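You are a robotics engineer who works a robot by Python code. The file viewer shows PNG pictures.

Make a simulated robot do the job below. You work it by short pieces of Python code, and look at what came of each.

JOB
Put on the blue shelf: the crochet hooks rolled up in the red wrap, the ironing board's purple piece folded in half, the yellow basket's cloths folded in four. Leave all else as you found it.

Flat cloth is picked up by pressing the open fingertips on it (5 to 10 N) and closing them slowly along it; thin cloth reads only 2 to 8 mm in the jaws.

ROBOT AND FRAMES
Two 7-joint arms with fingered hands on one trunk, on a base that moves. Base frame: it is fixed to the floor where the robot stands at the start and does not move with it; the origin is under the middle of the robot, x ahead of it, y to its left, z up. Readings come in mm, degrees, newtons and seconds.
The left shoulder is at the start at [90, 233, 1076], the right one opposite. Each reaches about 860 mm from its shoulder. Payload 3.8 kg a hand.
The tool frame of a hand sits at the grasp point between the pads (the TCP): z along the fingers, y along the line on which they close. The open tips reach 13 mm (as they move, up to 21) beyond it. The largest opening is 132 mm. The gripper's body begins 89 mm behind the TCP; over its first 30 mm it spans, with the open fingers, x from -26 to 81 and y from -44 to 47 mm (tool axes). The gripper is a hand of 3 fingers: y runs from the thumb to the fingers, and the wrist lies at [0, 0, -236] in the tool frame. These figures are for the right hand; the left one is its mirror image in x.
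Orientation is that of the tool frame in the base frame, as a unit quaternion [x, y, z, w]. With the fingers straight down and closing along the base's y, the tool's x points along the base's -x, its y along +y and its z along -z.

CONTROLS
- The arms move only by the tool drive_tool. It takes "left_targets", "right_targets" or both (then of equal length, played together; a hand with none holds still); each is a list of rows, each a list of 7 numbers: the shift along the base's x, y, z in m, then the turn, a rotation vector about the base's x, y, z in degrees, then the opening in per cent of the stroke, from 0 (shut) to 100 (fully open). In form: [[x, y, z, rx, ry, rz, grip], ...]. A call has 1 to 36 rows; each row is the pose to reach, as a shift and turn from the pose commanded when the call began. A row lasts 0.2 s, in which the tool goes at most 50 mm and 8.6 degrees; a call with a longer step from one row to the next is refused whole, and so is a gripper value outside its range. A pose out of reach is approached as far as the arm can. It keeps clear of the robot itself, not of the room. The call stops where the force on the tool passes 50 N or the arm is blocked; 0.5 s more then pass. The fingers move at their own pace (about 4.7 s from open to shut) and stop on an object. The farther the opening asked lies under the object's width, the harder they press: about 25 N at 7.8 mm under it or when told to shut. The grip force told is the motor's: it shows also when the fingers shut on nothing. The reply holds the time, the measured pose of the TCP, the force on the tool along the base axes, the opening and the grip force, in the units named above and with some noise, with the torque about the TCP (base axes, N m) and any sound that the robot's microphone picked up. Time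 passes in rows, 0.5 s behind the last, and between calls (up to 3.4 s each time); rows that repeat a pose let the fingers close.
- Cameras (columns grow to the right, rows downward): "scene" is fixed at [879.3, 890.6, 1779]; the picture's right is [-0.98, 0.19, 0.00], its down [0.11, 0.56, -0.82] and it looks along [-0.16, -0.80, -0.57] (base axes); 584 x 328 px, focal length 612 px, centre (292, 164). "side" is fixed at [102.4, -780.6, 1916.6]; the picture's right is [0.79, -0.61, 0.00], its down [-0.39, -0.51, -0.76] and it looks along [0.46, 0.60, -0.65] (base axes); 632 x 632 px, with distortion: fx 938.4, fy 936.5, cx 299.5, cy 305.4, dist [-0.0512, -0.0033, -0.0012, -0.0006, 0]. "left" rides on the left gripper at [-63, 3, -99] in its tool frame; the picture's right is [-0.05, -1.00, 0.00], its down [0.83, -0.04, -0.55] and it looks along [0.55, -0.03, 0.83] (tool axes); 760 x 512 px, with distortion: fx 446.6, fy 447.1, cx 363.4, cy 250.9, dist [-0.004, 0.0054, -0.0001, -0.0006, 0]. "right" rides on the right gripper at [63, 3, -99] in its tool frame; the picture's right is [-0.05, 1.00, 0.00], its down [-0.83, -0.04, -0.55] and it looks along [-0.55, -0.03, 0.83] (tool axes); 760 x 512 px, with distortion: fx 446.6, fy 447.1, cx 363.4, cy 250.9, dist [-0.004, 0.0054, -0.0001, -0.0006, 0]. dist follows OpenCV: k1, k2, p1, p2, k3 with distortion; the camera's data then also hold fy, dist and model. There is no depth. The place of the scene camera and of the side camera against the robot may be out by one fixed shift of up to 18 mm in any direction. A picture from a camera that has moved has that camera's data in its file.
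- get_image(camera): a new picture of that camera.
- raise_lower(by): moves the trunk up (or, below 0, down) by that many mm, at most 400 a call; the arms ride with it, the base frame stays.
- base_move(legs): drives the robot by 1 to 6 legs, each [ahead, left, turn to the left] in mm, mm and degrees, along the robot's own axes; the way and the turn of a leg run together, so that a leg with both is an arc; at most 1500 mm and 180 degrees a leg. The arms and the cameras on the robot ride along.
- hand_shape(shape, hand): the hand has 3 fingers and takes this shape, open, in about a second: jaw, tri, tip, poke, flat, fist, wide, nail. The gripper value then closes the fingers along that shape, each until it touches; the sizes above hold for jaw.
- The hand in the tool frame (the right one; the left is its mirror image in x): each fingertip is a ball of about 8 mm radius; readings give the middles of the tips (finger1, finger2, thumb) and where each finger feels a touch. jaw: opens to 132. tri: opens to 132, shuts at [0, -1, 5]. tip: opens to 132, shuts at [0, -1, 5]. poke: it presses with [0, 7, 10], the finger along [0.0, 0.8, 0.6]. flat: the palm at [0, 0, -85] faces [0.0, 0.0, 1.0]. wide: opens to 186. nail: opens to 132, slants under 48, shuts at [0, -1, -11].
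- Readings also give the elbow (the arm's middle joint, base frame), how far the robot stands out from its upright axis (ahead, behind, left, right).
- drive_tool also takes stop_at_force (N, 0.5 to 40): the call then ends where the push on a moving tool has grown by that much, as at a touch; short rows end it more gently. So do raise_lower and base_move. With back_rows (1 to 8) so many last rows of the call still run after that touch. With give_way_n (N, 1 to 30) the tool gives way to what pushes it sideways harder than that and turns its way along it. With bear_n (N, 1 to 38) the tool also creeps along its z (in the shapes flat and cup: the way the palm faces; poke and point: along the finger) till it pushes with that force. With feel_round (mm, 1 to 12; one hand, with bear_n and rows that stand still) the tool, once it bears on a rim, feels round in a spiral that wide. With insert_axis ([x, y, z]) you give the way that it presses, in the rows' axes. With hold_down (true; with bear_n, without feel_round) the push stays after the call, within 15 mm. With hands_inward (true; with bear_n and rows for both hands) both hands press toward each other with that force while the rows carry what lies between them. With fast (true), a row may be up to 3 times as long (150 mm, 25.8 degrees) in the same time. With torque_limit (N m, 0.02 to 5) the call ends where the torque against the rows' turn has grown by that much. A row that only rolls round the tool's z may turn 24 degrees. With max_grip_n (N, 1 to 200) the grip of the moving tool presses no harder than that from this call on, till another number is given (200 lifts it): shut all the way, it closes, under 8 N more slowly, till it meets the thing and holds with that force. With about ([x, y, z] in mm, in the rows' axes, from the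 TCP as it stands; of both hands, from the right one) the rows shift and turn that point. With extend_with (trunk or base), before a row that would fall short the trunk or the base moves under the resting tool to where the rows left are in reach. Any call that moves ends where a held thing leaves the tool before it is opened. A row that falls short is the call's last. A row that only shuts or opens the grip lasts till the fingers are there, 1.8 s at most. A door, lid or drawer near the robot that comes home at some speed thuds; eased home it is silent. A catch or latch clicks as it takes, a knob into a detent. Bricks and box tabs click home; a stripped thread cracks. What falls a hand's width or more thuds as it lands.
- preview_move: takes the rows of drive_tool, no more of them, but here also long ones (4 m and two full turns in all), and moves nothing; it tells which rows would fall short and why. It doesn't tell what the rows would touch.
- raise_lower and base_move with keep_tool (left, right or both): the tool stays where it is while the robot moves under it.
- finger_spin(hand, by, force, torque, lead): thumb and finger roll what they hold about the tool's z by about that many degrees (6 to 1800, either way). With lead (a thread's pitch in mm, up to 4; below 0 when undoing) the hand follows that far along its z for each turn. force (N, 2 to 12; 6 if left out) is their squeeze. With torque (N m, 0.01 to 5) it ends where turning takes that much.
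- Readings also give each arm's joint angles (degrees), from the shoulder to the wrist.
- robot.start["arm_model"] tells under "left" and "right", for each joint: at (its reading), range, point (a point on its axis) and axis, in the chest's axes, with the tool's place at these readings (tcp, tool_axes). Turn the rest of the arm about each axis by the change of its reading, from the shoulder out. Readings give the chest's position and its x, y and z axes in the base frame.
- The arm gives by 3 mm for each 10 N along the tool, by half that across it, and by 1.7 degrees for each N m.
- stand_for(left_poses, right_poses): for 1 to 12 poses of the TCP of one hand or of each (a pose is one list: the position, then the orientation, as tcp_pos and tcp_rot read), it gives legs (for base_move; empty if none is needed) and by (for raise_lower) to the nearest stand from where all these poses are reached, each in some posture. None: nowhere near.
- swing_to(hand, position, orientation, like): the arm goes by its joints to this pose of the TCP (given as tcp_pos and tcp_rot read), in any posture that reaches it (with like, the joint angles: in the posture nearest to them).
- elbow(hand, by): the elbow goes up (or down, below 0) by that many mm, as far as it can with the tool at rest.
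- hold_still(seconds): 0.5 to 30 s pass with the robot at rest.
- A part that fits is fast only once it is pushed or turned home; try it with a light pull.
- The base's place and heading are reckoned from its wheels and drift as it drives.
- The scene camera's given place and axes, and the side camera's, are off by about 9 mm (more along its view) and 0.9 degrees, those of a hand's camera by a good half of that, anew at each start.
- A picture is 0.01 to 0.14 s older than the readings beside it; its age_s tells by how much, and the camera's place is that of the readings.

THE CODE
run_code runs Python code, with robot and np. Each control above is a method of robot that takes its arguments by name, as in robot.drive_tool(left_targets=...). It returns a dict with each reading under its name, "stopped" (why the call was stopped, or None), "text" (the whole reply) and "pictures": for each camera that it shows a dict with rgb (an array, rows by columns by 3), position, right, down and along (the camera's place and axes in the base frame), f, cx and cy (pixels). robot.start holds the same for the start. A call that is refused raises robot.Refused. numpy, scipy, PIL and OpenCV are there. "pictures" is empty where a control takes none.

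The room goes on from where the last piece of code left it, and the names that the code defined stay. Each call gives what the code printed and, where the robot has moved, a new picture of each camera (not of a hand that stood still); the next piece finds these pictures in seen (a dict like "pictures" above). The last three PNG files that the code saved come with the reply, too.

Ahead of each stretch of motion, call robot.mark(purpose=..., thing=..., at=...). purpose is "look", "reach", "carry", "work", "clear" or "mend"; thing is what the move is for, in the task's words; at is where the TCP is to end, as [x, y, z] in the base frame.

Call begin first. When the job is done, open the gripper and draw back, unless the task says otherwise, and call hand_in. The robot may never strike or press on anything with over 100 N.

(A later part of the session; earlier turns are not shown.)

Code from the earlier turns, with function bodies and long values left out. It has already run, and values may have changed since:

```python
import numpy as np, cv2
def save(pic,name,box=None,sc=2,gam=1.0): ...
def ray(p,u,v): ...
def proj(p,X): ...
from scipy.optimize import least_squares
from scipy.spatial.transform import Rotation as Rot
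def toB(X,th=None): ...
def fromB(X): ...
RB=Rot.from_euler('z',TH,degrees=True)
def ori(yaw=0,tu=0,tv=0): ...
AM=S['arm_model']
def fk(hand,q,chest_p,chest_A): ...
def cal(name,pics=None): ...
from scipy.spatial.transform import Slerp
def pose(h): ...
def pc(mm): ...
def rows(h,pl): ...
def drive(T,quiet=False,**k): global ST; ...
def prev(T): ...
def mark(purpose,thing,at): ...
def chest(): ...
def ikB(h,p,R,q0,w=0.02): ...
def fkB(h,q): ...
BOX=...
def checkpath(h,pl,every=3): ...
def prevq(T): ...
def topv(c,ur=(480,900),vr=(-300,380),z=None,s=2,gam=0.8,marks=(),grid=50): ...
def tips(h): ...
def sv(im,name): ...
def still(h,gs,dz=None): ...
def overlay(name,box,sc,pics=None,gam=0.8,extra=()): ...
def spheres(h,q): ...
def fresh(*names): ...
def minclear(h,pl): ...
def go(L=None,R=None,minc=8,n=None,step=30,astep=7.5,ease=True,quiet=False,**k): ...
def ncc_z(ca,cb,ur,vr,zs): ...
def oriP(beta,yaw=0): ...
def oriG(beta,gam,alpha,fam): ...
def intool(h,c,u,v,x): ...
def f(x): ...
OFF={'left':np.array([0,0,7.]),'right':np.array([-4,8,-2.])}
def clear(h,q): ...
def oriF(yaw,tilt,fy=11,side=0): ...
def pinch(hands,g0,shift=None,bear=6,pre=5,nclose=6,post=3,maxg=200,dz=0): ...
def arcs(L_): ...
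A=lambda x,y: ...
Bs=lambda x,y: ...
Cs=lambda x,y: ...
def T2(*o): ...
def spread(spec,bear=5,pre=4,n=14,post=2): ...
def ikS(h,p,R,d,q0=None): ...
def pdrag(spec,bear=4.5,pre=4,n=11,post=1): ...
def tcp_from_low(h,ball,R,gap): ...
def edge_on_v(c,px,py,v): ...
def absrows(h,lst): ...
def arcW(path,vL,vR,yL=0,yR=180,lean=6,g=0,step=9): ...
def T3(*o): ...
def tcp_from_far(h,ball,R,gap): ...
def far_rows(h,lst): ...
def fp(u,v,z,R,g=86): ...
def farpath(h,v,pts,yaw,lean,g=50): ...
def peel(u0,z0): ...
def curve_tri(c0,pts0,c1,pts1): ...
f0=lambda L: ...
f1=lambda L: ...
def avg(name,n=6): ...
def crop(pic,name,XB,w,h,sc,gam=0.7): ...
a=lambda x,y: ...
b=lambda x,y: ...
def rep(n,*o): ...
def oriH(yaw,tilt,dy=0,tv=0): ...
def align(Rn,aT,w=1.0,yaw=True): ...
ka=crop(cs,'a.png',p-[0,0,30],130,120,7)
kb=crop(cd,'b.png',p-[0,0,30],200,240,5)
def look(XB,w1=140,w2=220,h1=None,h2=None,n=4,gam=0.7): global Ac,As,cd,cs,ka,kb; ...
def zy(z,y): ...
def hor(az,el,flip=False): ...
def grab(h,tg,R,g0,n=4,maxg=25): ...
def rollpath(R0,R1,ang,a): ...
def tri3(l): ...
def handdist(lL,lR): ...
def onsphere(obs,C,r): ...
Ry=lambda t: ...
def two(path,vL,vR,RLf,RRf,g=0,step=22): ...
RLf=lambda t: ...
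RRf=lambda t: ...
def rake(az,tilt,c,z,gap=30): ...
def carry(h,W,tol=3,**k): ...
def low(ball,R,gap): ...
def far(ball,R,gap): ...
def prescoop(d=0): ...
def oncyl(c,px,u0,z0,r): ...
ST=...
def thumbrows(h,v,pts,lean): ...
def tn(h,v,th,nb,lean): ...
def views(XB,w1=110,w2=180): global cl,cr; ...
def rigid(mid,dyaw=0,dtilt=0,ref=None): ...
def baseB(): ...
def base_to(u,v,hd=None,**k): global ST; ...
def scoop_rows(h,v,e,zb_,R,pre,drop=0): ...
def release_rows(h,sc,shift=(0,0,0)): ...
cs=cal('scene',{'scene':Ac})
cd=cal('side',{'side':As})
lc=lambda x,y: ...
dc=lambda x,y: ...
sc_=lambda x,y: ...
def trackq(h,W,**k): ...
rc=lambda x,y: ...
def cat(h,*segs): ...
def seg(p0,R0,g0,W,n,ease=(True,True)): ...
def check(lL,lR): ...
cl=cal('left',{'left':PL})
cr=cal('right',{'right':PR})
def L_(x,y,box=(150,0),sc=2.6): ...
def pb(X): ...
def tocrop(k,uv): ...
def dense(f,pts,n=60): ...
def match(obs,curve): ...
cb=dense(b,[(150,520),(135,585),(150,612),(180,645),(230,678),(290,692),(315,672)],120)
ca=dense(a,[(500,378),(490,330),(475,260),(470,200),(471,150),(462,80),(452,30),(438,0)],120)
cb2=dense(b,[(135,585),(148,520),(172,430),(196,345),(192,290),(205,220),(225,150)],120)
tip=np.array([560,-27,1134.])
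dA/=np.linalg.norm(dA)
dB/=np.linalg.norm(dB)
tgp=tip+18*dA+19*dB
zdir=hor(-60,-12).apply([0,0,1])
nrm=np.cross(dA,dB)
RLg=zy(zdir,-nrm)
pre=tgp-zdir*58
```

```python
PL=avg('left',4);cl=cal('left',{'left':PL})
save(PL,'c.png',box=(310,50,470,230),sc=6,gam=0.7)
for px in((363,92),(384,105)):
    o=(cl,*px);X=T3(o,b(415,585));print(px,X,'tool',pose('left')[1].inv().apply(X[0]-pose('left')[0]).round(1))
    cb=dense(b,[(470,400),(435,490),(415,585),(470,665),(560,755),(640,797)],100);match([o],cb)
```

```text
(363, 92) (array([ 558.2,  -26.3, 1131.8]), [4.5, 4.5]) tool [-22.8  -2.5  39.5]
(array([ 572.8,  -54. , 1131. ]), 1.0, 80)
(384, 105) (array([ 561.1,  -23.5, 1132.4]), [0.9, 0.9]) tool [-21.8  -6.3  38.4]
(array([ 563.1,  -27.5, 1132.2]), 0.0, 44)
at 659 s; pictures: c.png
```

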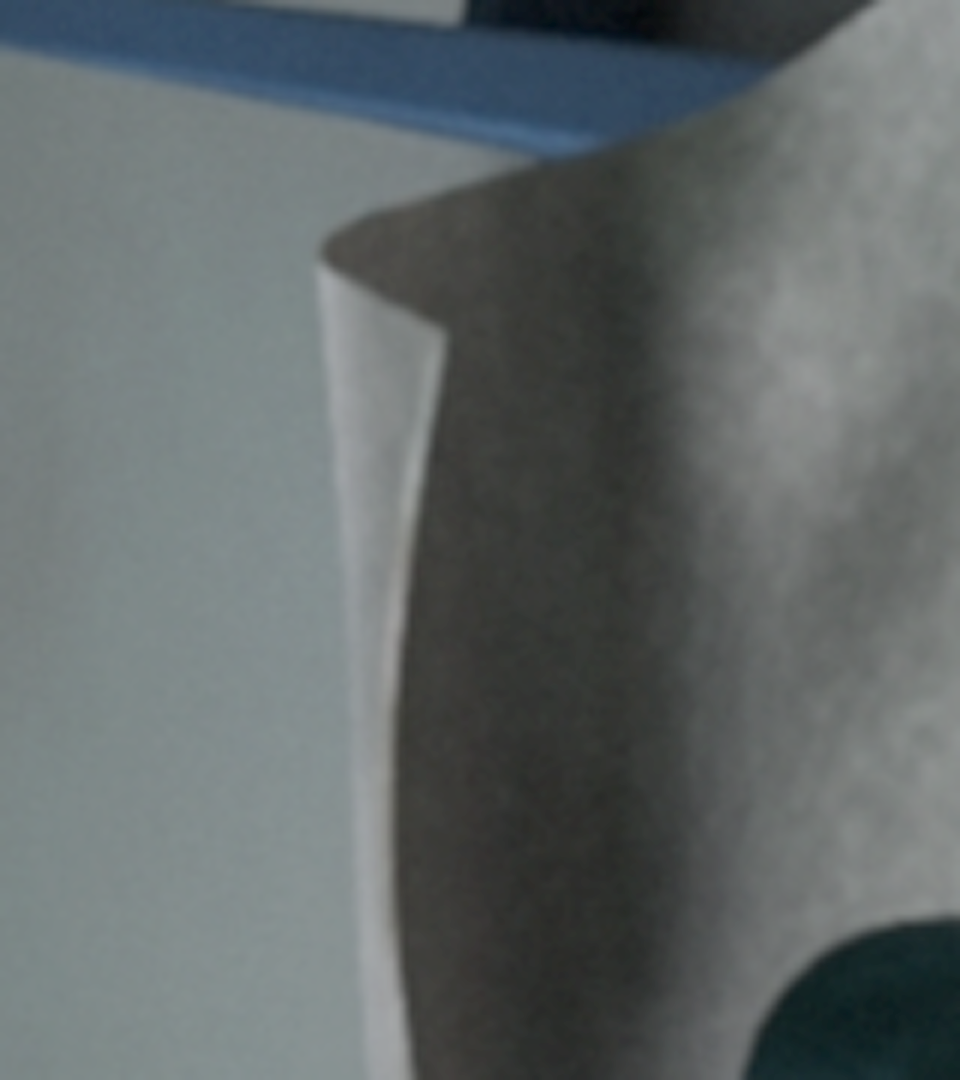

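```python
pL,RL_=pose('left');tgp=pL+RL_.apply([-3,-3,58]);print(tgp)
mark('reach','light grey cloth',tgp)
r=grab('left',tgp,RL_,24,n=6)
views([575,-30,1150],90,130)
```

```text
[ 572.3  -43.8 1146.9]
t 662.9 stopped: None
left B [ 572.3  -42.8 1146.5] z [0.49, -0.84, -0.21] y [-0.84, -0.53, 0.15] F [-2.4  2.4  1.3] gap 0.0 grip 25.3 
   q [121.2, 69.3, -110.4, 125.6, 146.2, 18.7, -120.0] elbow [ 348.5  405.2 1323.9] tips [[-12.4, 2.2, 5.3], [11.5, 4.4, 5.0], [0.5, -3.0, 4.0]]
  > left_mean force: [-1.1, 3.15, 1.25]
  > right_mean force: [-0.23, 0.9, -0.51]
  > left joints allow a turn about the tool's z of: [90.0, -310.0]
at 664 s; pictures: scene, left, side, a.png, b.png, c.png
```

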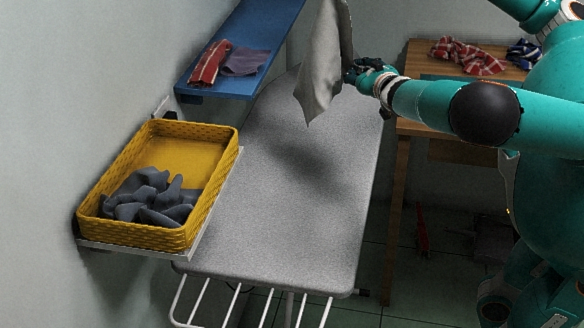

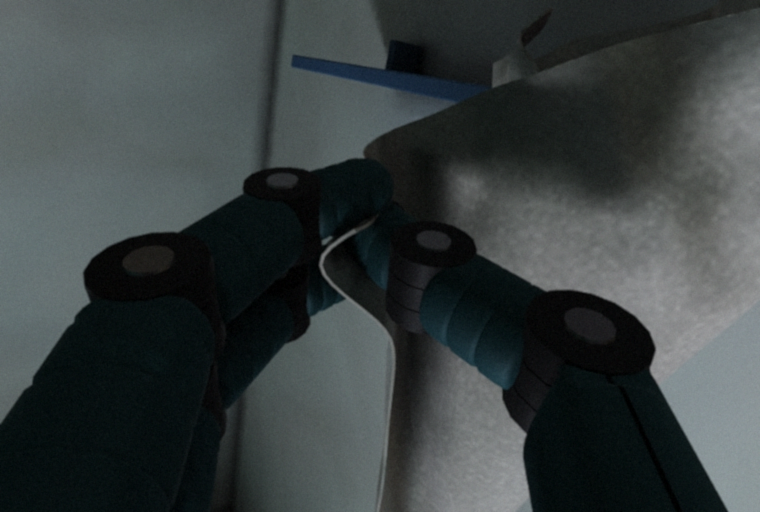

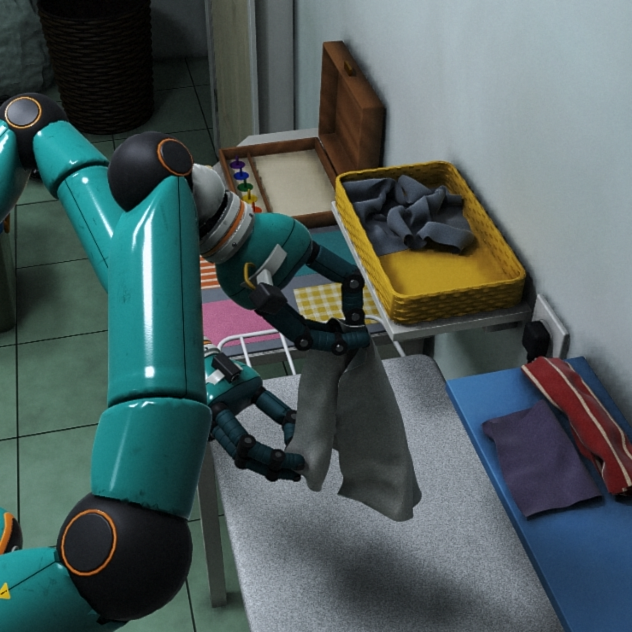

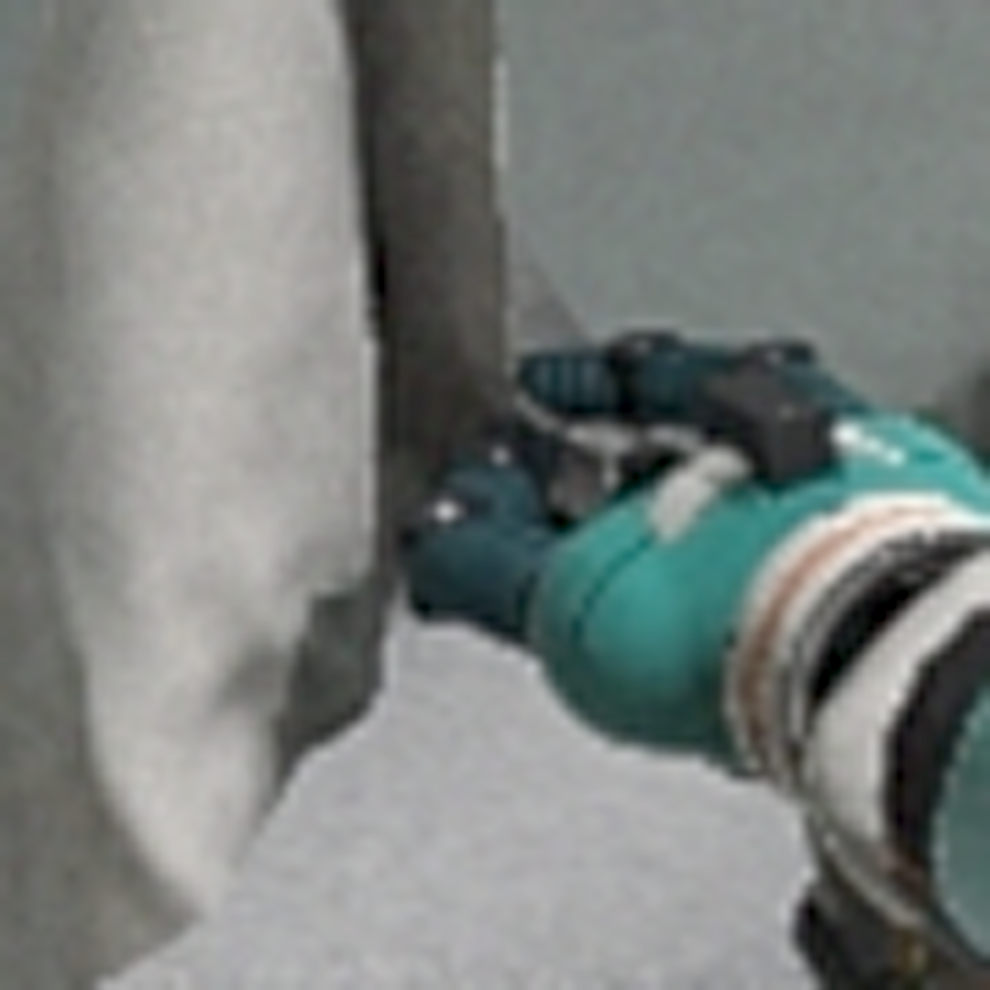

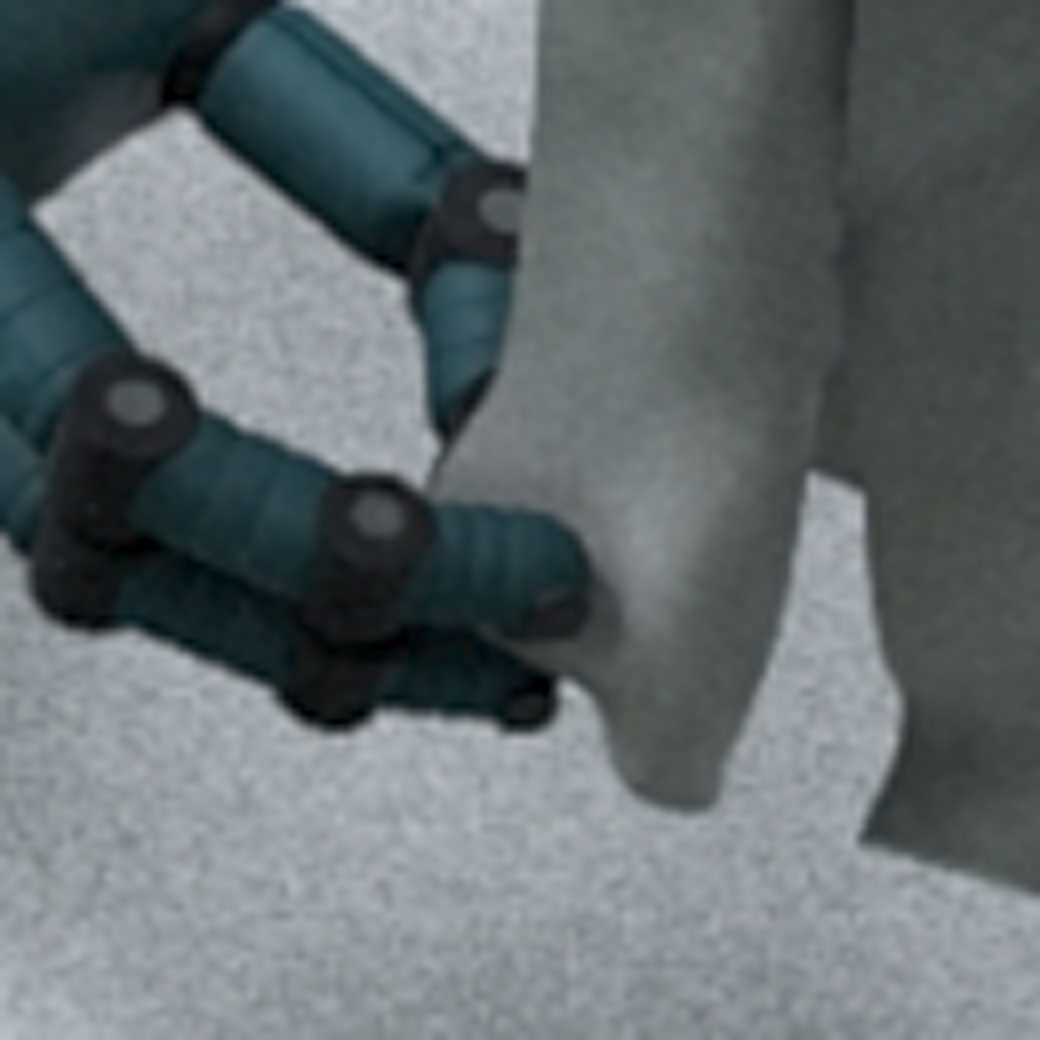

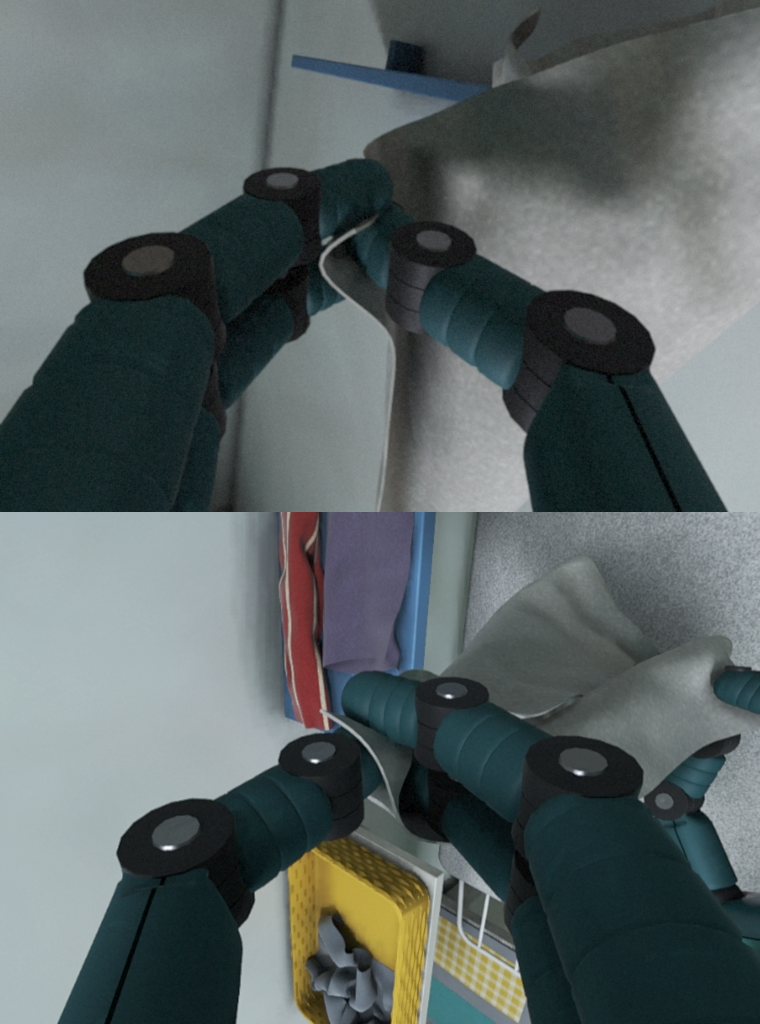

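```python
pL,RL_=pose('left');pR,RR_=pose('right');print(np.linalg.norm(pL-pR),baseB(),BOX,OFF)
def spread(pLt,RLt,pRt,RRt,n):
    pL,RL_=pose('left');pR,RR_=pose('right')
    m0=(pL+pR)/2;m1=(np.array(pLt,float)+pRt)/2;d0=pL-pR;d1=np.array(pLt,float)-pRt
    ax=np.cross(d0,d1);an=np.arctan2(np.linalg.norm(ax),d0@d1);ax/=np.linalg.norm(ax)
    vv=np.ones(n);vv[0]=vv[-1]=.45;vv[1]=vv[-2]=.85;tt=np.cumsum(vv)/vv.sum();tt[-1]=1
    sl=Slerp([0,1],Rot.concatenate([RL_,RLt]));sr=Slerp([0,1],Rot.concatenate([RR_,RRt]));lL=[];lR=[]
    for t in tt:
        d=Rot.from_rotvec(ax*an*t).apply(d0);d*= (np.linalg.norm(d0)*(1-t)+np.linalg.norm(d1)*t-6*np.sin(np.pi*t))/np.linalg.norm(d)
        m=m0+(m1-m0)*t;lL.append((m+d/2,sl(t),0));lR.append((m-d/2,sr(t),0))
    return lL,lR
for tvv in(30,20):
  for lu in (0,-8):
    RLo=ori(-90,lu,tvv);RRo=ori(-90,12,tvv)
    lL,lR=spread([503,-30,1200],RLo,[699,-30,1200],RRo,18)
    print(tvv,lu);T,ok=check(lL,lR)
```

```text
197.59152309752554 (np.float64(81.64109180921928), np.float64(-18.54891177936403), -0.5) {'blue': ((779, -560, 1103), (960, 66, 1123)), 'bshelf': ((760, 201, 1065), (960, 523, 1083)), 'basket': ((763, 213, 1080), (952, 518, 1137)), 'iron': ((630, -600, 880), (760, -310, 1020)), 'wall': ((958, -2000, 0), (1100, 2000, 2500))} {'left': array([0., 0., 7.]), 'right': array([-4.,  8., -2.])}
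30 0
left 18 step 7 turn 6.5 clear ((177, 'fing', 'blue', 0), 30.8)
right 18 step 10 turn 5.4 clear ((96, 'fing', 'blue', 17), 0.0)
hands 23 [ 154.   14. -122.   61.  143. -105.  -37.] [107.  33. -45.  52. -87.  91. -46.]
left hand would fall short: row 6, 7, 8, 9, 10, 11, 12, 13, 14, 15, 16, 17, 18 (row 6: joint 1, 3, 5 at its end (1 is at the shoulder); short by 8.0 mm and 7.0 degrees; no clear posture reaches the last pose from here; it does with the base 200.0 mm ahead and 0.0 to the left; it does with the tool turned by [-10.0, -24.0, -15.0] degrees about the base axes; with extend_with the robot looks for a p
30 -8
left 18 step 7 turn 6.8 clear ((177, 'fing', 'blue', 0), 11.5)
right 18 step 10 turn 5.4 clear ((96, 'fing', 'blue', 17), 0.0)
hands 3 [ 150.   11. -123.   51.  147. -113.  -42.] [107.  33. -45.  52. -87.  91. -46.]
left hand would fall short: row 6, 7, 8, 9, 10, 11, 12, 13, 14, 15, 16, 17, 18 (row 6: joint 1, 3, 5 at its end (1 is at the shoulder); short by 6.0 mm and 6.0 degrees; no clear posture reaches the last pose from here; it does with the base 200.0 mm ahead and 0.0 to the left; with extend_with the robot looks for a place from which the rows are in reach)
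20 0
left 18 step 7 turn 6.1 clear ((177, 'fing', 'blue', 0), 18.4)
right 18 step 10 turn 5.5 clear ((96, 'fing', 'blue', 17), 0.0)
hands 20 [ 154.   22. -120.   68.  145.  -97.  -36.] [113.  29. -50.  45. -91.  96. -47.]
left hand would fall short: row 6, 7, 8, 9, 10, 11, 12, 13, 14, 15, 16, 17, 18 (row 6: joint 1, 3, 5 at its end (1 is at the shoulder); short by 3.0 mm and 3.0 degrees; no clear posture reaches the last pose from here; it does with the base 200.0 mm ahead and 0.0 to the left; it does with the tool turned by [-11.0, -26.0, -10.0] degrees about the base axes; with extend_with the robot looks for a p
20 -8
left 18 step 7 turn 6.5 clear ((177, 'fing', 'blue', 0), 12.4)
right 18 step 10 turn 5.5 clear ((96, 'fing', 'blue', 17), 0.0)
hands 0 [ 152.   18. -124.   59.  152. -104.  -42.] [113.  29. -50.  45. -91.  96. -47.]
left hand would fall short: row 7, 8, 9, 10, 11, 12, 13 (row 7: joint 1, 3, 5 at its end (1 is at the shoulder); short by 8.0 mm and 7.0 degrees; no clear posture reaches the last pose from here; it does with the base 200.0 mm ahead and 0.0 to the left; with extend_with the robot looks for a place from which the rows are in reach)
at 664 s; pictures: scene, side
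```

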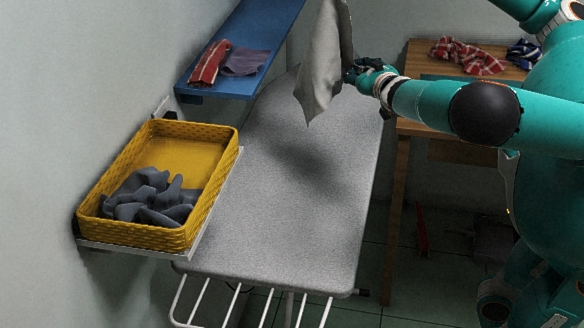

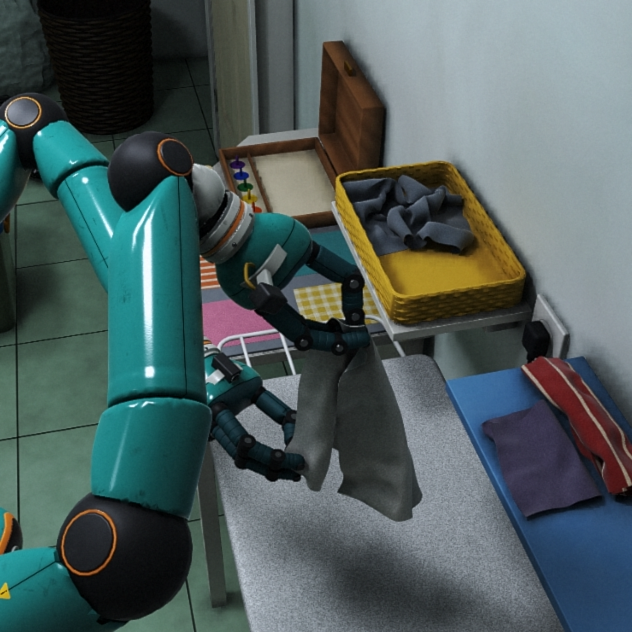

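```python
print(AM['left']['range']);print(AM['right']['range']);print([ (k,ST[k]) for k in ST if 'trunk' in k or 'chest' in k])
lo,hi=np.array(AM['left']['range']).T
rng=np.random.default_rng(0)
def sols(h,p,R,d=(0,0,0),n=30):
    lo,hi=np.array(AM[h]['range']).T;out=[]
    for i in range(n):
        q0=lo+(hi-lo)*rng.uniform(0.15,0.85,7)
        q,e=ikB(h,np.array(p,float)-d,R,q0,w=0.002)
        if e<1: out.append((round(float(np.minimum(q-lo,hi-q).min())),np.round(q).astype(int).tolist()))
    return sorted(out,reverse=True)
for p in([503,20,1150],[503,140,1010],[503,30,907]):
    print(p)
    for s in sols('left',p,ori(-90,0,28),n=24)[:8]: print('  ',s)
```

```text
[[-66.0, 170.0], [-23.0, 147.0], [-147.0, 147.0], [2.0, 144.0], [-164.0, 164.0], [-115.0, 115.0], [-172.0, 172.0]]
[[-66.0, 170.0], [-23.0, 147.0], [-147.0, 147.0], [2.0, 144.0], [-164.0, 164.0], [-115.0, 115.0], [-172.0, 172.0]]
[('trunk travel left (down, up)', [-468.0, 14.0]), ('chest position', [63.9, -51.1, 1171.5]), ('chest axes', [[0.8941, -0.4046, -0.1919], [0.4123, 0.9111, 0.0], [0.1748, -0.0791, 0.9814]])]
[503, 20, 1150]
   (12, [158, 20, -132, 80, -33, 89, 142])
   (7, [162, 15, -140, 79, -25, 85, 136])
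   (2, [131, 31, -89, 80, 116, -113, -17])
   (2, [131, 31, -89, 80, 116, -113, -17])
   (2, [131, 31, -89, 80, 116, -113, -17])
   (2, [131, 31, -89, 80, 116, -113, -17])
   (2, [131, 31, -89, 80, -64, 113, 163])
[503, 140, 1010]
   (23, [125, 46, -106, 106, 107, -92, -14])
   (10, [135, 42, -119, 105, -66, 81, 162])
   (6, [127, 45, -109, 106, -72, 90, 166])
   (2, [106, 47, -82, 106, -85, 110, 170])
   (2, [103, 47, -78, 106, 94, -113, -10])
   (2, [103, 47, -78, 106, 94, -113, -10])
[503, 30, 907]
   (24, [112, 24, -102, 89, 101, -91, -6])
   (22, [110, 24, -99, 89, 99, -93, -6])
   (14, [103, 25, -91, 89, 92, -101, -5])
   (9, [138, 8, -138, 88, -42, 61, 157])
   (8, [98, 25, -84, 89, 87, -107, -5])
   (4, [127, 18, -121, 88, -62, 74, 168])
   (2, [93, 24, -77, 89, 81, -113, -6])
   (2, [93, 24, -77, 89, 81, -113, -6])
at 664 s; pictures: none, as the robot has not moved
```

```python
def ikM(h,p,R,q0,d=(0,0,0),wl=6.0):
    """IK that keeps off the joint ends"""
    lo,hi=np.array(AM[h]['range']).T;Rm=(RB*R).as_matrix();P=fromB(np.array(p,float)-d);cp,cA=chest();q0=np.array(q0,float)
    def f(q):
        T_,Rt,_=fk(h,q,cp,cA);m=np.minimum(q-lo,hi-q)
        return np.r_[T_-P,Rot.from_matrix(Rt@Rm.T).as_rotvec()*300,0.02*(q-q0),0.05*np.maximum(25-m,0)]
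    s=least_squares(f,np.clip(q0,lo+2.1,hi-2.1),bounds=(lo+2,hi-2),max_nfev=60)
    return s.x,np.linalg.norm(s.fun[:6])
def margins(h,l,d=(0,0,0),q=None):
    lo,hi=np.array(AM[h]['range']).T;q=np.array(ST[h+'_joint angles']) if q is None else q;out=[];Q=[]
    for x in l:
        q,e=ikM(h,x[0],x[1],q,d);out.append((int(np.minimum(q-lo,hi-q).min()),round(e,1)));Q.append(q)
    return min(o[0] for o in out),max(o[1] for o in out),Q
for v1 in(0,50):
 for (lu,lv) in ((10,0),(15,10),(5,-10)):
    RLo=ori(-90,lu,lv);RRo=ori(-90,12,15)
    lL,lR=spread([503,v1,1185],RLo,[699,v1,1185],RRo,16)
    print(v1,lu,lv);m=margins('left',lL);print(m[:2],np.round(m[2][-1]));T,ok=check(lL,lR)
```

```text
0 10 0
(2, np.float64(22.4)) [ 145.   48. -100.   97.  126.  -80.  -19.]
left 16 step 8 turn 5.7 clear ((177, 'fing', 'blue', 0), 22.4)
right 16 step 13 turn 6.2 clear ((87, 'fing', 'blue', 15), 0.0)
hands 68 [ 160.   43. -121.   96.  141.  -69.  -30.] [116.  22. -53.  38. -94.  96. -48.]
left hand would fall short: row 7, 8, 9, 10, 11, 12, 13, 14, 15, 16 (row 7: joint 1, 3, 5 at its end (1 is at the shoulder); short by 7.0 mm and 5.0 degrees; the last pose is in reach with the trunk moved by -50.0 mm; with extend_with the robot looks for a place from which the rows are in reach)
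0 15 10
(2, np.float64(43.3)) [145.  43. -97.  96. 119. -88. -14.]
left 16 step 8 turn 5.9 clear ((177, 'fing', 'blue', 0), 43.3)
right 16 step 13 turn 6.2 clear ((87, 'fing', 'blue', 15), 0.0)
hands 58 [ 162.   37. -121.   96.  135.  -73.  -25.] [116.  22. -53.  38. -94.  96. -48.]
left hand would fall short: row 6, 7, 8, 9, 10, 11, 12, 13, 14, 15, 16 (row 6: joint 3, 5 at its end (1 is at the shoulder); short by 8.0 mm and 6.0 degrees; the last pose is in reach with the trunk moved by -50.0 mm; with extend_with the robot looks for a place from which the rows are in reach)
0 5 -10
(2, np.float64(1.7)) [ 145.   53. -103.   97.  134.  -73.  -26.]
left 16 step 8 turn 5.6 clear ((177, 'fing', 'blue', 0), 1.7)
right 16 step 13 turn 6.2 clear ((87, 'fing', 'blue', 15), 0.0)
hands 81 [ 162.   45. -129.   97.  155.  -62.  -42.] [116.  22. -53.  38. -94.  96. -48.]
every row is in reach
50 10 0
(2, np.float64(18.7)) [ 145.   56. -101.  102.  125.  -81.  -22.]
left 16 step 10 turn 5.7 clear ((177, 'fing', 'blue', 0), 18.7)
right 16 step 14 turn 6.2 clear ((87, 'fing', 'blue', 15), 0.4)
hands 51 [ 156.   53. -117.  102.  134.  -72.  -29.] [124.   8. -53.  11. -95.  93. -58.]
left hand would fall short: row 6, 7, 8, 9, 10, 11, 12, 13, 14, 15 (row 6: joint 3, 5 at its end (1 is at the shoulder); short by 5.0 mm and 2.0 degrees; another posture of the arm reaches the last pose; with extend_with the robot looks for a place from which the rows are in reach)
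50 15 10
(2, np.float64(36.5)) [145.  51. -99. 103. 117. -88. -16.]
left 16 step 10 turn 5.9 clear ((177, 'fing', 'blue', 0), 36.5)
right 16 step 14 turn 6.2 clear ((87, 'fing', 'blue', 15), 0.4)
hands 31 [ 158.   47. -117.  102.  128.  -76.  -23.] [124.   8. -53.  11. -95.  93. -58.]
left hand would fall short: row 6, 7, 8, 9, 10, 11, 12, 13, 14, 15, 16 (row 6: joint 3, 5 at its end (1 is at the shoulder); short by 11.0 mm and 7.0 degrees; another posture of the arm reaches the last pose; with extend_with the robot looks for a place from which the rows are in reach)
50 5 -10
(2, np.float64(0.9)) [ 145.   61. -105.  101.  133.  -74.  -29.]
left 16 step 10 turn 5.6 clear ((177, 'fing', 'blue', 0), 0.9)
right 16 step 14 turn 6.2 clear ((87, 'fing', 'blue', 15), 0.4)
hands 64 [ 157.   56. -123.  101.  144.  -67.  -39.] [124.   8. -53.  11. -95.  93. -58.]
every row is in reach
at 664 s; pictures: scene, side
```

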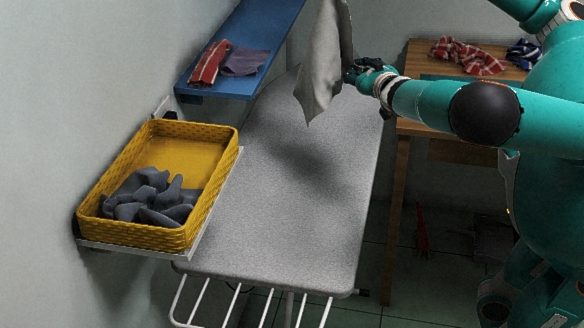

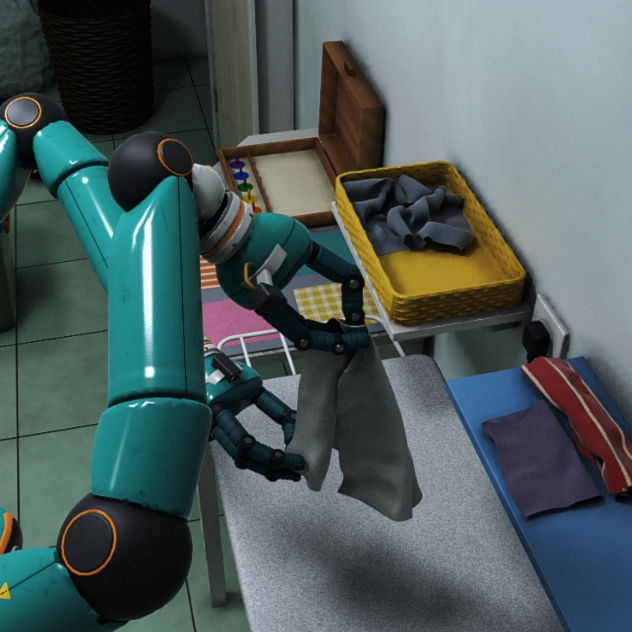

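```python
def hd2(QL,QR):
    return [int(min(np.linalg.norm(c-d)-r_-s_ for c,r_,_ in spheres('left',qL) for d,s_,_ in spheres('right',qR))) for qL,qR in zip(QL,QR)]
Lc=262
for v0 in(-60,-30,0):
    RLo=ori(-90,5,-10);RRo=ori(-90,12,15)
    lL,lR=spread([503,v0-45,1180],RLo,[699,v0-45,1180],RRo,8)
    keys=[(v0+5,Lc-8,-5,18),(v0+65,Lc-65,5,25),(v0+Lc/2-8,Lc/2,15,30),(v0+85,Lc/2-12,20,30),(v0+45,85,25,30),(v0+20,23,28,30)]
    for v,H,tl,tr in keys:
        lL.append((np.array([503,v,876+H]),ori(-90,3,tl),0));lR.append((np.array([699,v,883+H]),ori(-90,12,tr),0))
    mL=margins('left',lL);mR=margins('right',lR)
    print(v0,mL[:2],mR[:2],hd2(mL[2],mR[2]))
    print(np.round(mL[2][7:]));print(np.round(mR[2][7:]));print([clear('right',q) for q in mR[2][7:]])
```

```text
-60 (2, np.float64(0.1)) (15, np.float64(0.0)) [133, 127, 124, 126, 132, 122, 97, 83, 95, 92, 77, 62, 42, 29]
[[ 146.   36. -102.   84.  138.  -71.  -22.]
 [ 143.   40. -106.   92.  135.  -70.  -23.]
 [ 142.   40. -113.   99.  129.  -69.  -21.]
 [ 139.   38. -121.  105.  121.  -67.  -17.]
 [ 138.   28. -119.   97.  123.  -71.  -15.]
 [ 135.   16. -119.   86.  124.  -75.  -14.]
 [ 128.    5. -121.   76.  123.  -75.  -12.]]
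[[114.  41. -67.  54. -78.  91. -49.]
 [111.  38. -68.  58. -79.  84. -45.]
 [105.  34. -67.  61. -80.  74. -41.]
 [ 99.  27. -68.  58. -82.  64. -41.]
 [ 96.  32. -68.  64. -82.  63. -42.]
 [ 91.  37. -68.  68. -83.  61. -44.]
 [ 85.  38. -69.  68. -84.  56. -48.]]
[(84, 'fing', 'blue'), (67, 'fing', 'blue'), (56, 'cam', 'blue'), (20, 'cam', 'blue'), (20, 'cam', 'blue'), (33, 'cam', 'blue'), (85, 'cam', 'blue')]
-30 (2, np.float64(0.1)) (15, np.float64(0.0)) [133, 127, 124, 126, 132, 125, 100, 86, 96, 92, 77, 63, 45, 32]
[[ 146.   41. -103.   88.  137.  -71.  -23.]
 [ 143.   44. -107.   96.  134.  -70.  -24.]
 [ 142.   45. -114.  103.  127.  -69.  -22.]
 [ 139.   43. -122.  108.  118.  -67.  -18.]
 [ 138.   32. -120.  101.  120.  -70.  -15.]
 [ 134.   21. -120.   92.  122.  -73.  -13.]
 [ 128.   10. -122.   83.  120.  -73.  -11.]]
[[115.  37. -67.  52. -78.  91. -48.]
 [112.  34. -67.  54. -79.  84. -44.]
 [106.  29. -67.  57. -81.  74. -41.]
 [101.  21. -68.  53. -83.  64. -41.]
 [ 97.  28. -68.  60. -83.  63. -41.]
 [ 92.  33. -68.  65. -84.  61. -43.]
 [ 86.  34. -69.  65. -85.  56. -46.]]
[(84, 'fing', 'blue'), (67, 'fing', 'blue'), (56, 'cam', 'blue'), (20, 'cam', 'blue'), (20, 'cam', 'blue'), (33, 'cam', 'blue'), (85, 'cam', 'blue')]
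0 (2, np.float64(0.1)) (15, np.float64(0.0)) [133, 127, 124, 126, 132, 127, 102, 88, 96, 92, 76, 63, 47, 35]
[[ 146.   46. -104.   93.  136.  -71.  -24.]
 [ 143.   49. -108.  100.  132.  -70.  -25.]
 [ 142.   50. -115.  106.  125.  -69.  -23.]
 [ 138.   48. -122.  111.  115.  -68.  -19.]
 [ 137.   38. -121.  105.  117.  -70.  -15.]
 [ 134.   26. -120.   97.  118.  -73.  -12.]
 [ 127.   15. -122.   89.  116.  -72.   -9.]]
[[117.  33. -67.  48. -79.  91. -47.]
 [113.  29. -67.  50. -80.  84. -43.]
 [108.  24. -67.  51. -81.  73. -41.]
 [102.  16. -67.  46. -83.  64. -42.]
 [ 99.  23. -68.  55. -84.  63. -41.]
 [ 94.  28. -68.  61. -85.  61. -42.]
 [ 88.  29. -70.  62. -86.  56. -45.]]
[(84, 'fing', 'blue'), (67, 'fing', 'blue'), (56, 'cam', 'blue'), (21, 'cam', 'blue'), (20, 'cam', 'blue'), (33, 'cam', 'blue'), (85, 'cam', 'blue')]
at 664 s; pictures: none, as the robot has not moved
```

```python
RLo=ori(-90,5,-10);RRo=ori(-90,12,15)
lL,lR=spread([503,-45,1180],RLo,[699,-45,1183],RRo,18)
T,ok=check(lL,lR)
if ok:
    mark('work','light grey cloth',[601,-45,1180])
    r=drive(T)
    views([600,-40,1060],220,300)
```

```text
left 18 step 6 turn 5.0 clear ((176, 'fing', 'blue', 0), 0.6)
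right 18 step 11 turn 5.5 clear ((86, 'fing', 'blue', 17), 0.0)
hands 83 [ 160.   39. -126.   92.  156.  -62.  -39.] [112.  30. -52.  47. -93.  97. -47.]
every row is in reach
t 668.4 stopped: None
left B [ 503.   -45.5 1179.9] z [0.09, -0.18, -0.98] y [-0.01, -0.98, 0.18] F [-1.   0.9  0.2] gap 0.0 grip 25.2 
   q [153.2, 43.1, -115.4, 92.5, 145.7, -65.4, -31.1] elbow [ 316.7  241.6 1456. ] tips [[-12.5, 3.9, 6.3], [12.2, 3.9, 5.0], [-0.3, 0.7, 2.7]]
right B [ 699.3  -44.9 1183.1] z [0.21, 0.26, -0.94] y [0.02, -0.97, -0.26] F [-0.7  0.8 -0.1] gap 0.0 grip 25.3 
   q [114.1, 31.1, -58.8, 47.2, -86.8, 94.2, -46.9] elbow [ 427.6 -267.8 1287.9] tips [[12.0, 1.5, 5.4], [-12.5, 5.2, 6.8], [0.1, 1.2, 2.3]]
  > left joints allow a turn about the tool's z of: [160.0, -210.0]
  > right joints allow a turn about the tool's z of: [220.0, -120.0]
at 670 s; pictures: scene, right, left, side, a.png, b.png, c.png
```

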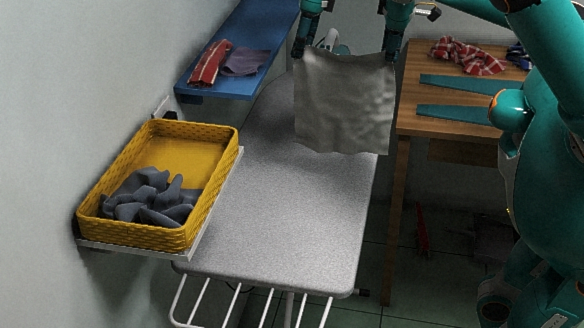

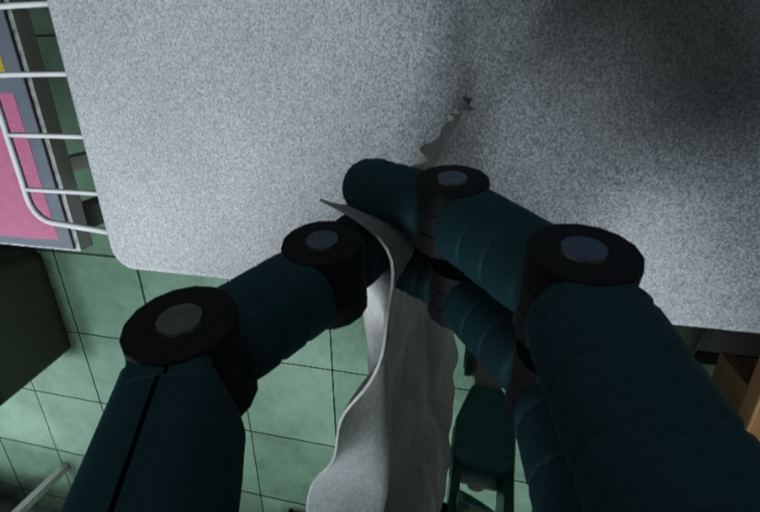

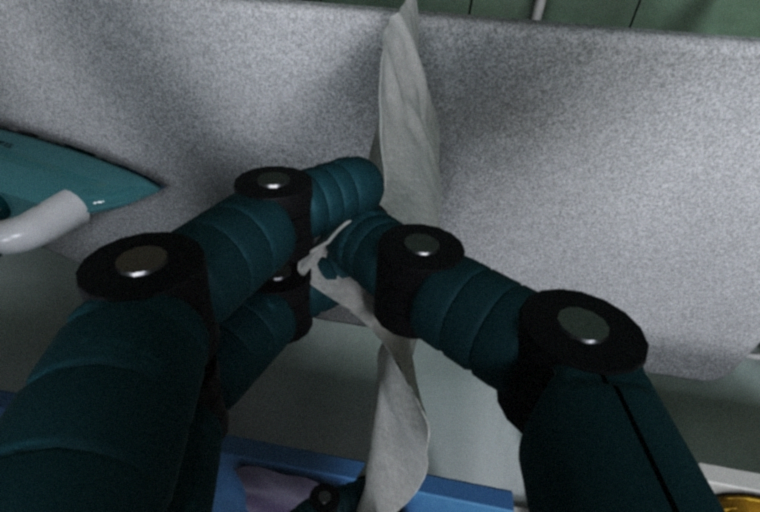

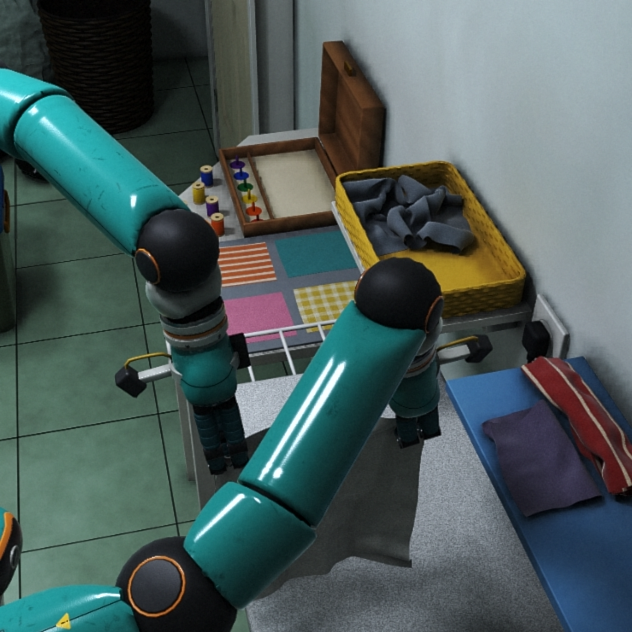

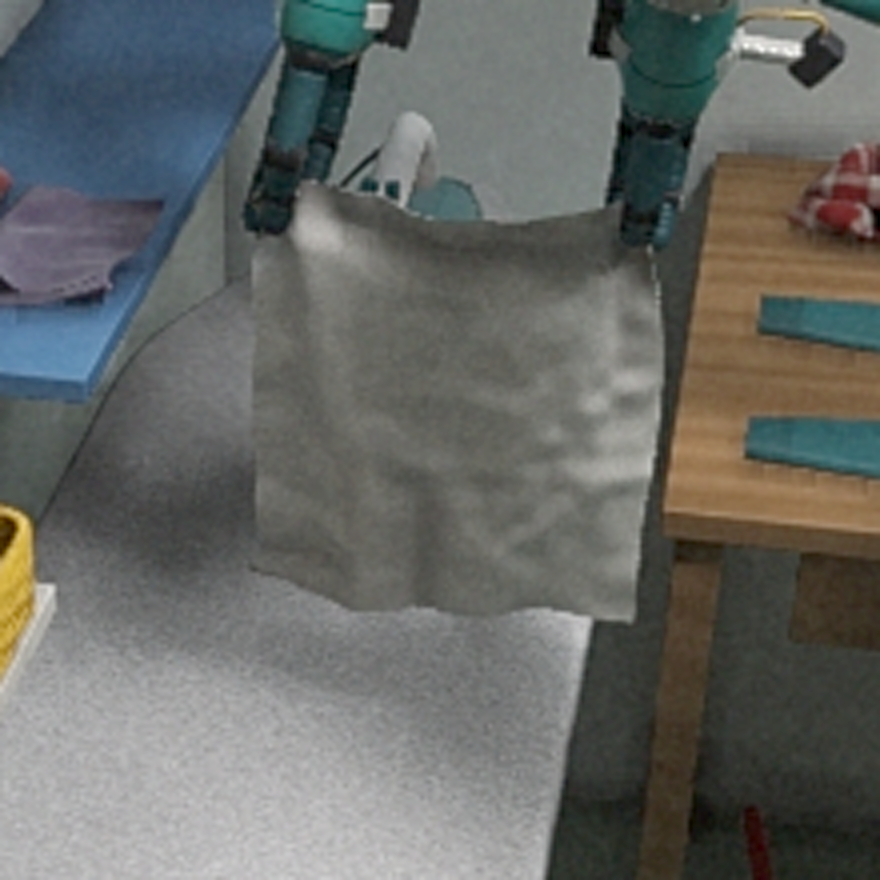

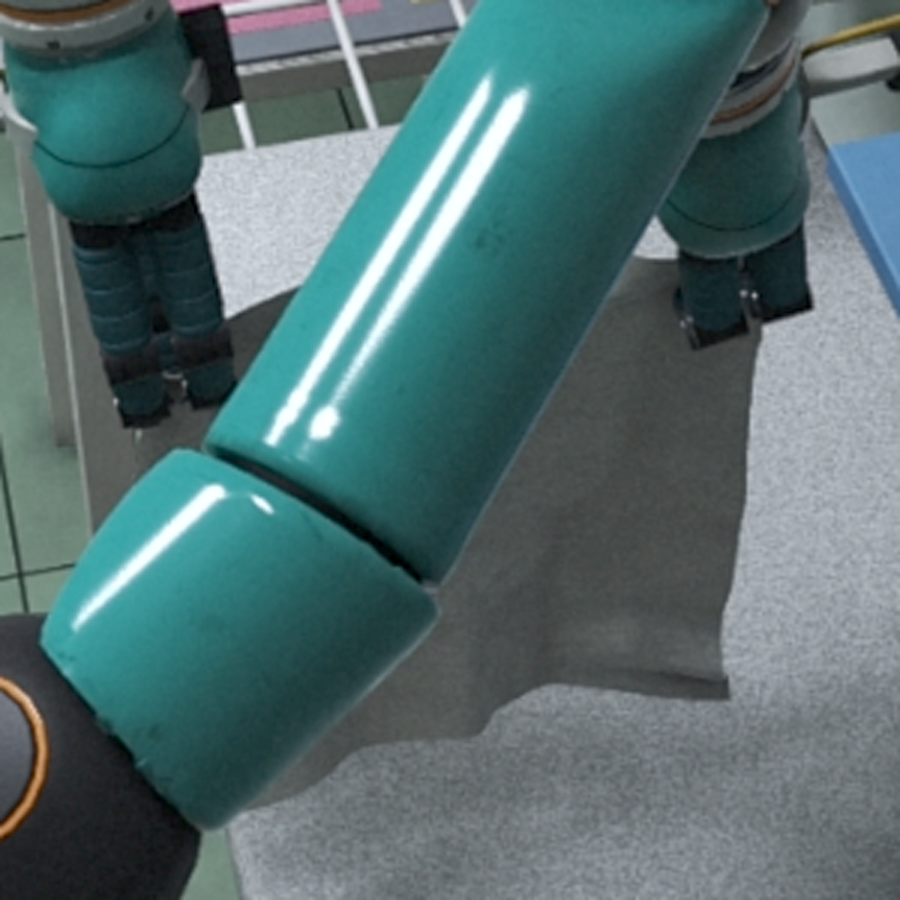

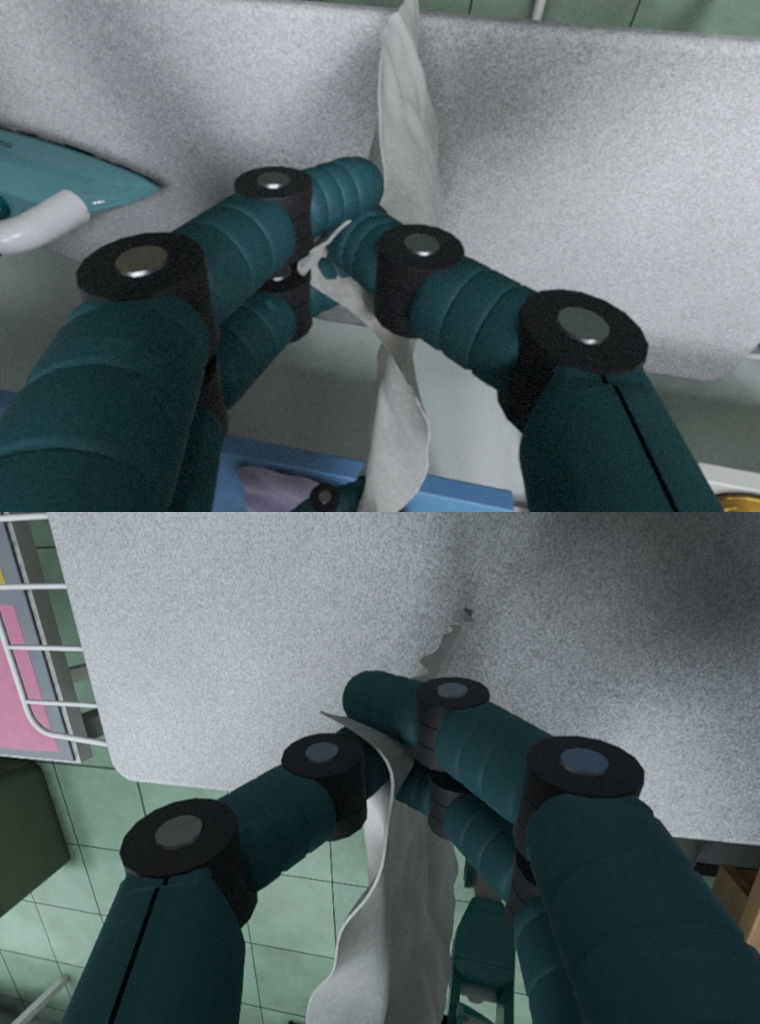

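```python
print('far bottom',T3(a(250,568),b(728,697)),T3(b(728,697),(cr,469,98)))
print('near bottom',T3(a(634,620),(cl,413,-2)))
def onv(o,v):
    o_,r_=ray(*o);o_=toB(o_);r_=toB(r_);return (o_+r_*(v-o_[1])/r_[1]).round(1)
for nm,px in dict(farTop=(300,182),farSide1=(252,250),farSide2=(254,420),farBot=(250,568),bot1=(345,607),bot2=(430,605),bot3=(480,617),bot4=(545,605),nearBot=(634,620),near2=(660,400),near1=(652,260),nearTop=(620,205),top=(470,222)).items(): print(nm,onv(a(*px),-42))
for h in('left','right'): print(h,pose(h)[0],((proj(cs,fromB(pose(h)[0]))[0]-ka[:2])*ka[2]).round())
look([600,-40,1060],w1=140,w2=200,n=5)
```

```text
far bottom (array([715.1, -51.4, 934.3]), [0.3, 0.3]) (array([715.9, -55.5, 938.3]), [2.7, 2.7])
near bottom (array([484.9, -56.9, 926.5]), [5.5, 5.5])
farTop [ 684.2  -42.  1198.5]
farSide1 [ 711.3  -42.  1154.8]
farSide2 [ 710.5  -42.  1045.3]
farBot [713.3 -42.  940.8]
bot1 [653.9 -42.  920.2]
bot2 [601.7 -42.  929.1]
bot3 [570.9 -42.  924.6]
bot4 [532.5 -42.  938.8]
nearBot [479.1 -42.  935.4]
near2 [ 477.6  -42.  1085.7]
near1 [ 489.8  -42.  1170.9]
nearTop [ 509.6  -42.  1201.4]
top [ 589.6  -42.  1183.7]
left [ 503.   -45.5 1179.9] [630. 240.]
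right [ 699.3  -44.9 1183.1] [274. 203.]
at 670 s; pictures: a.png, b.png
```

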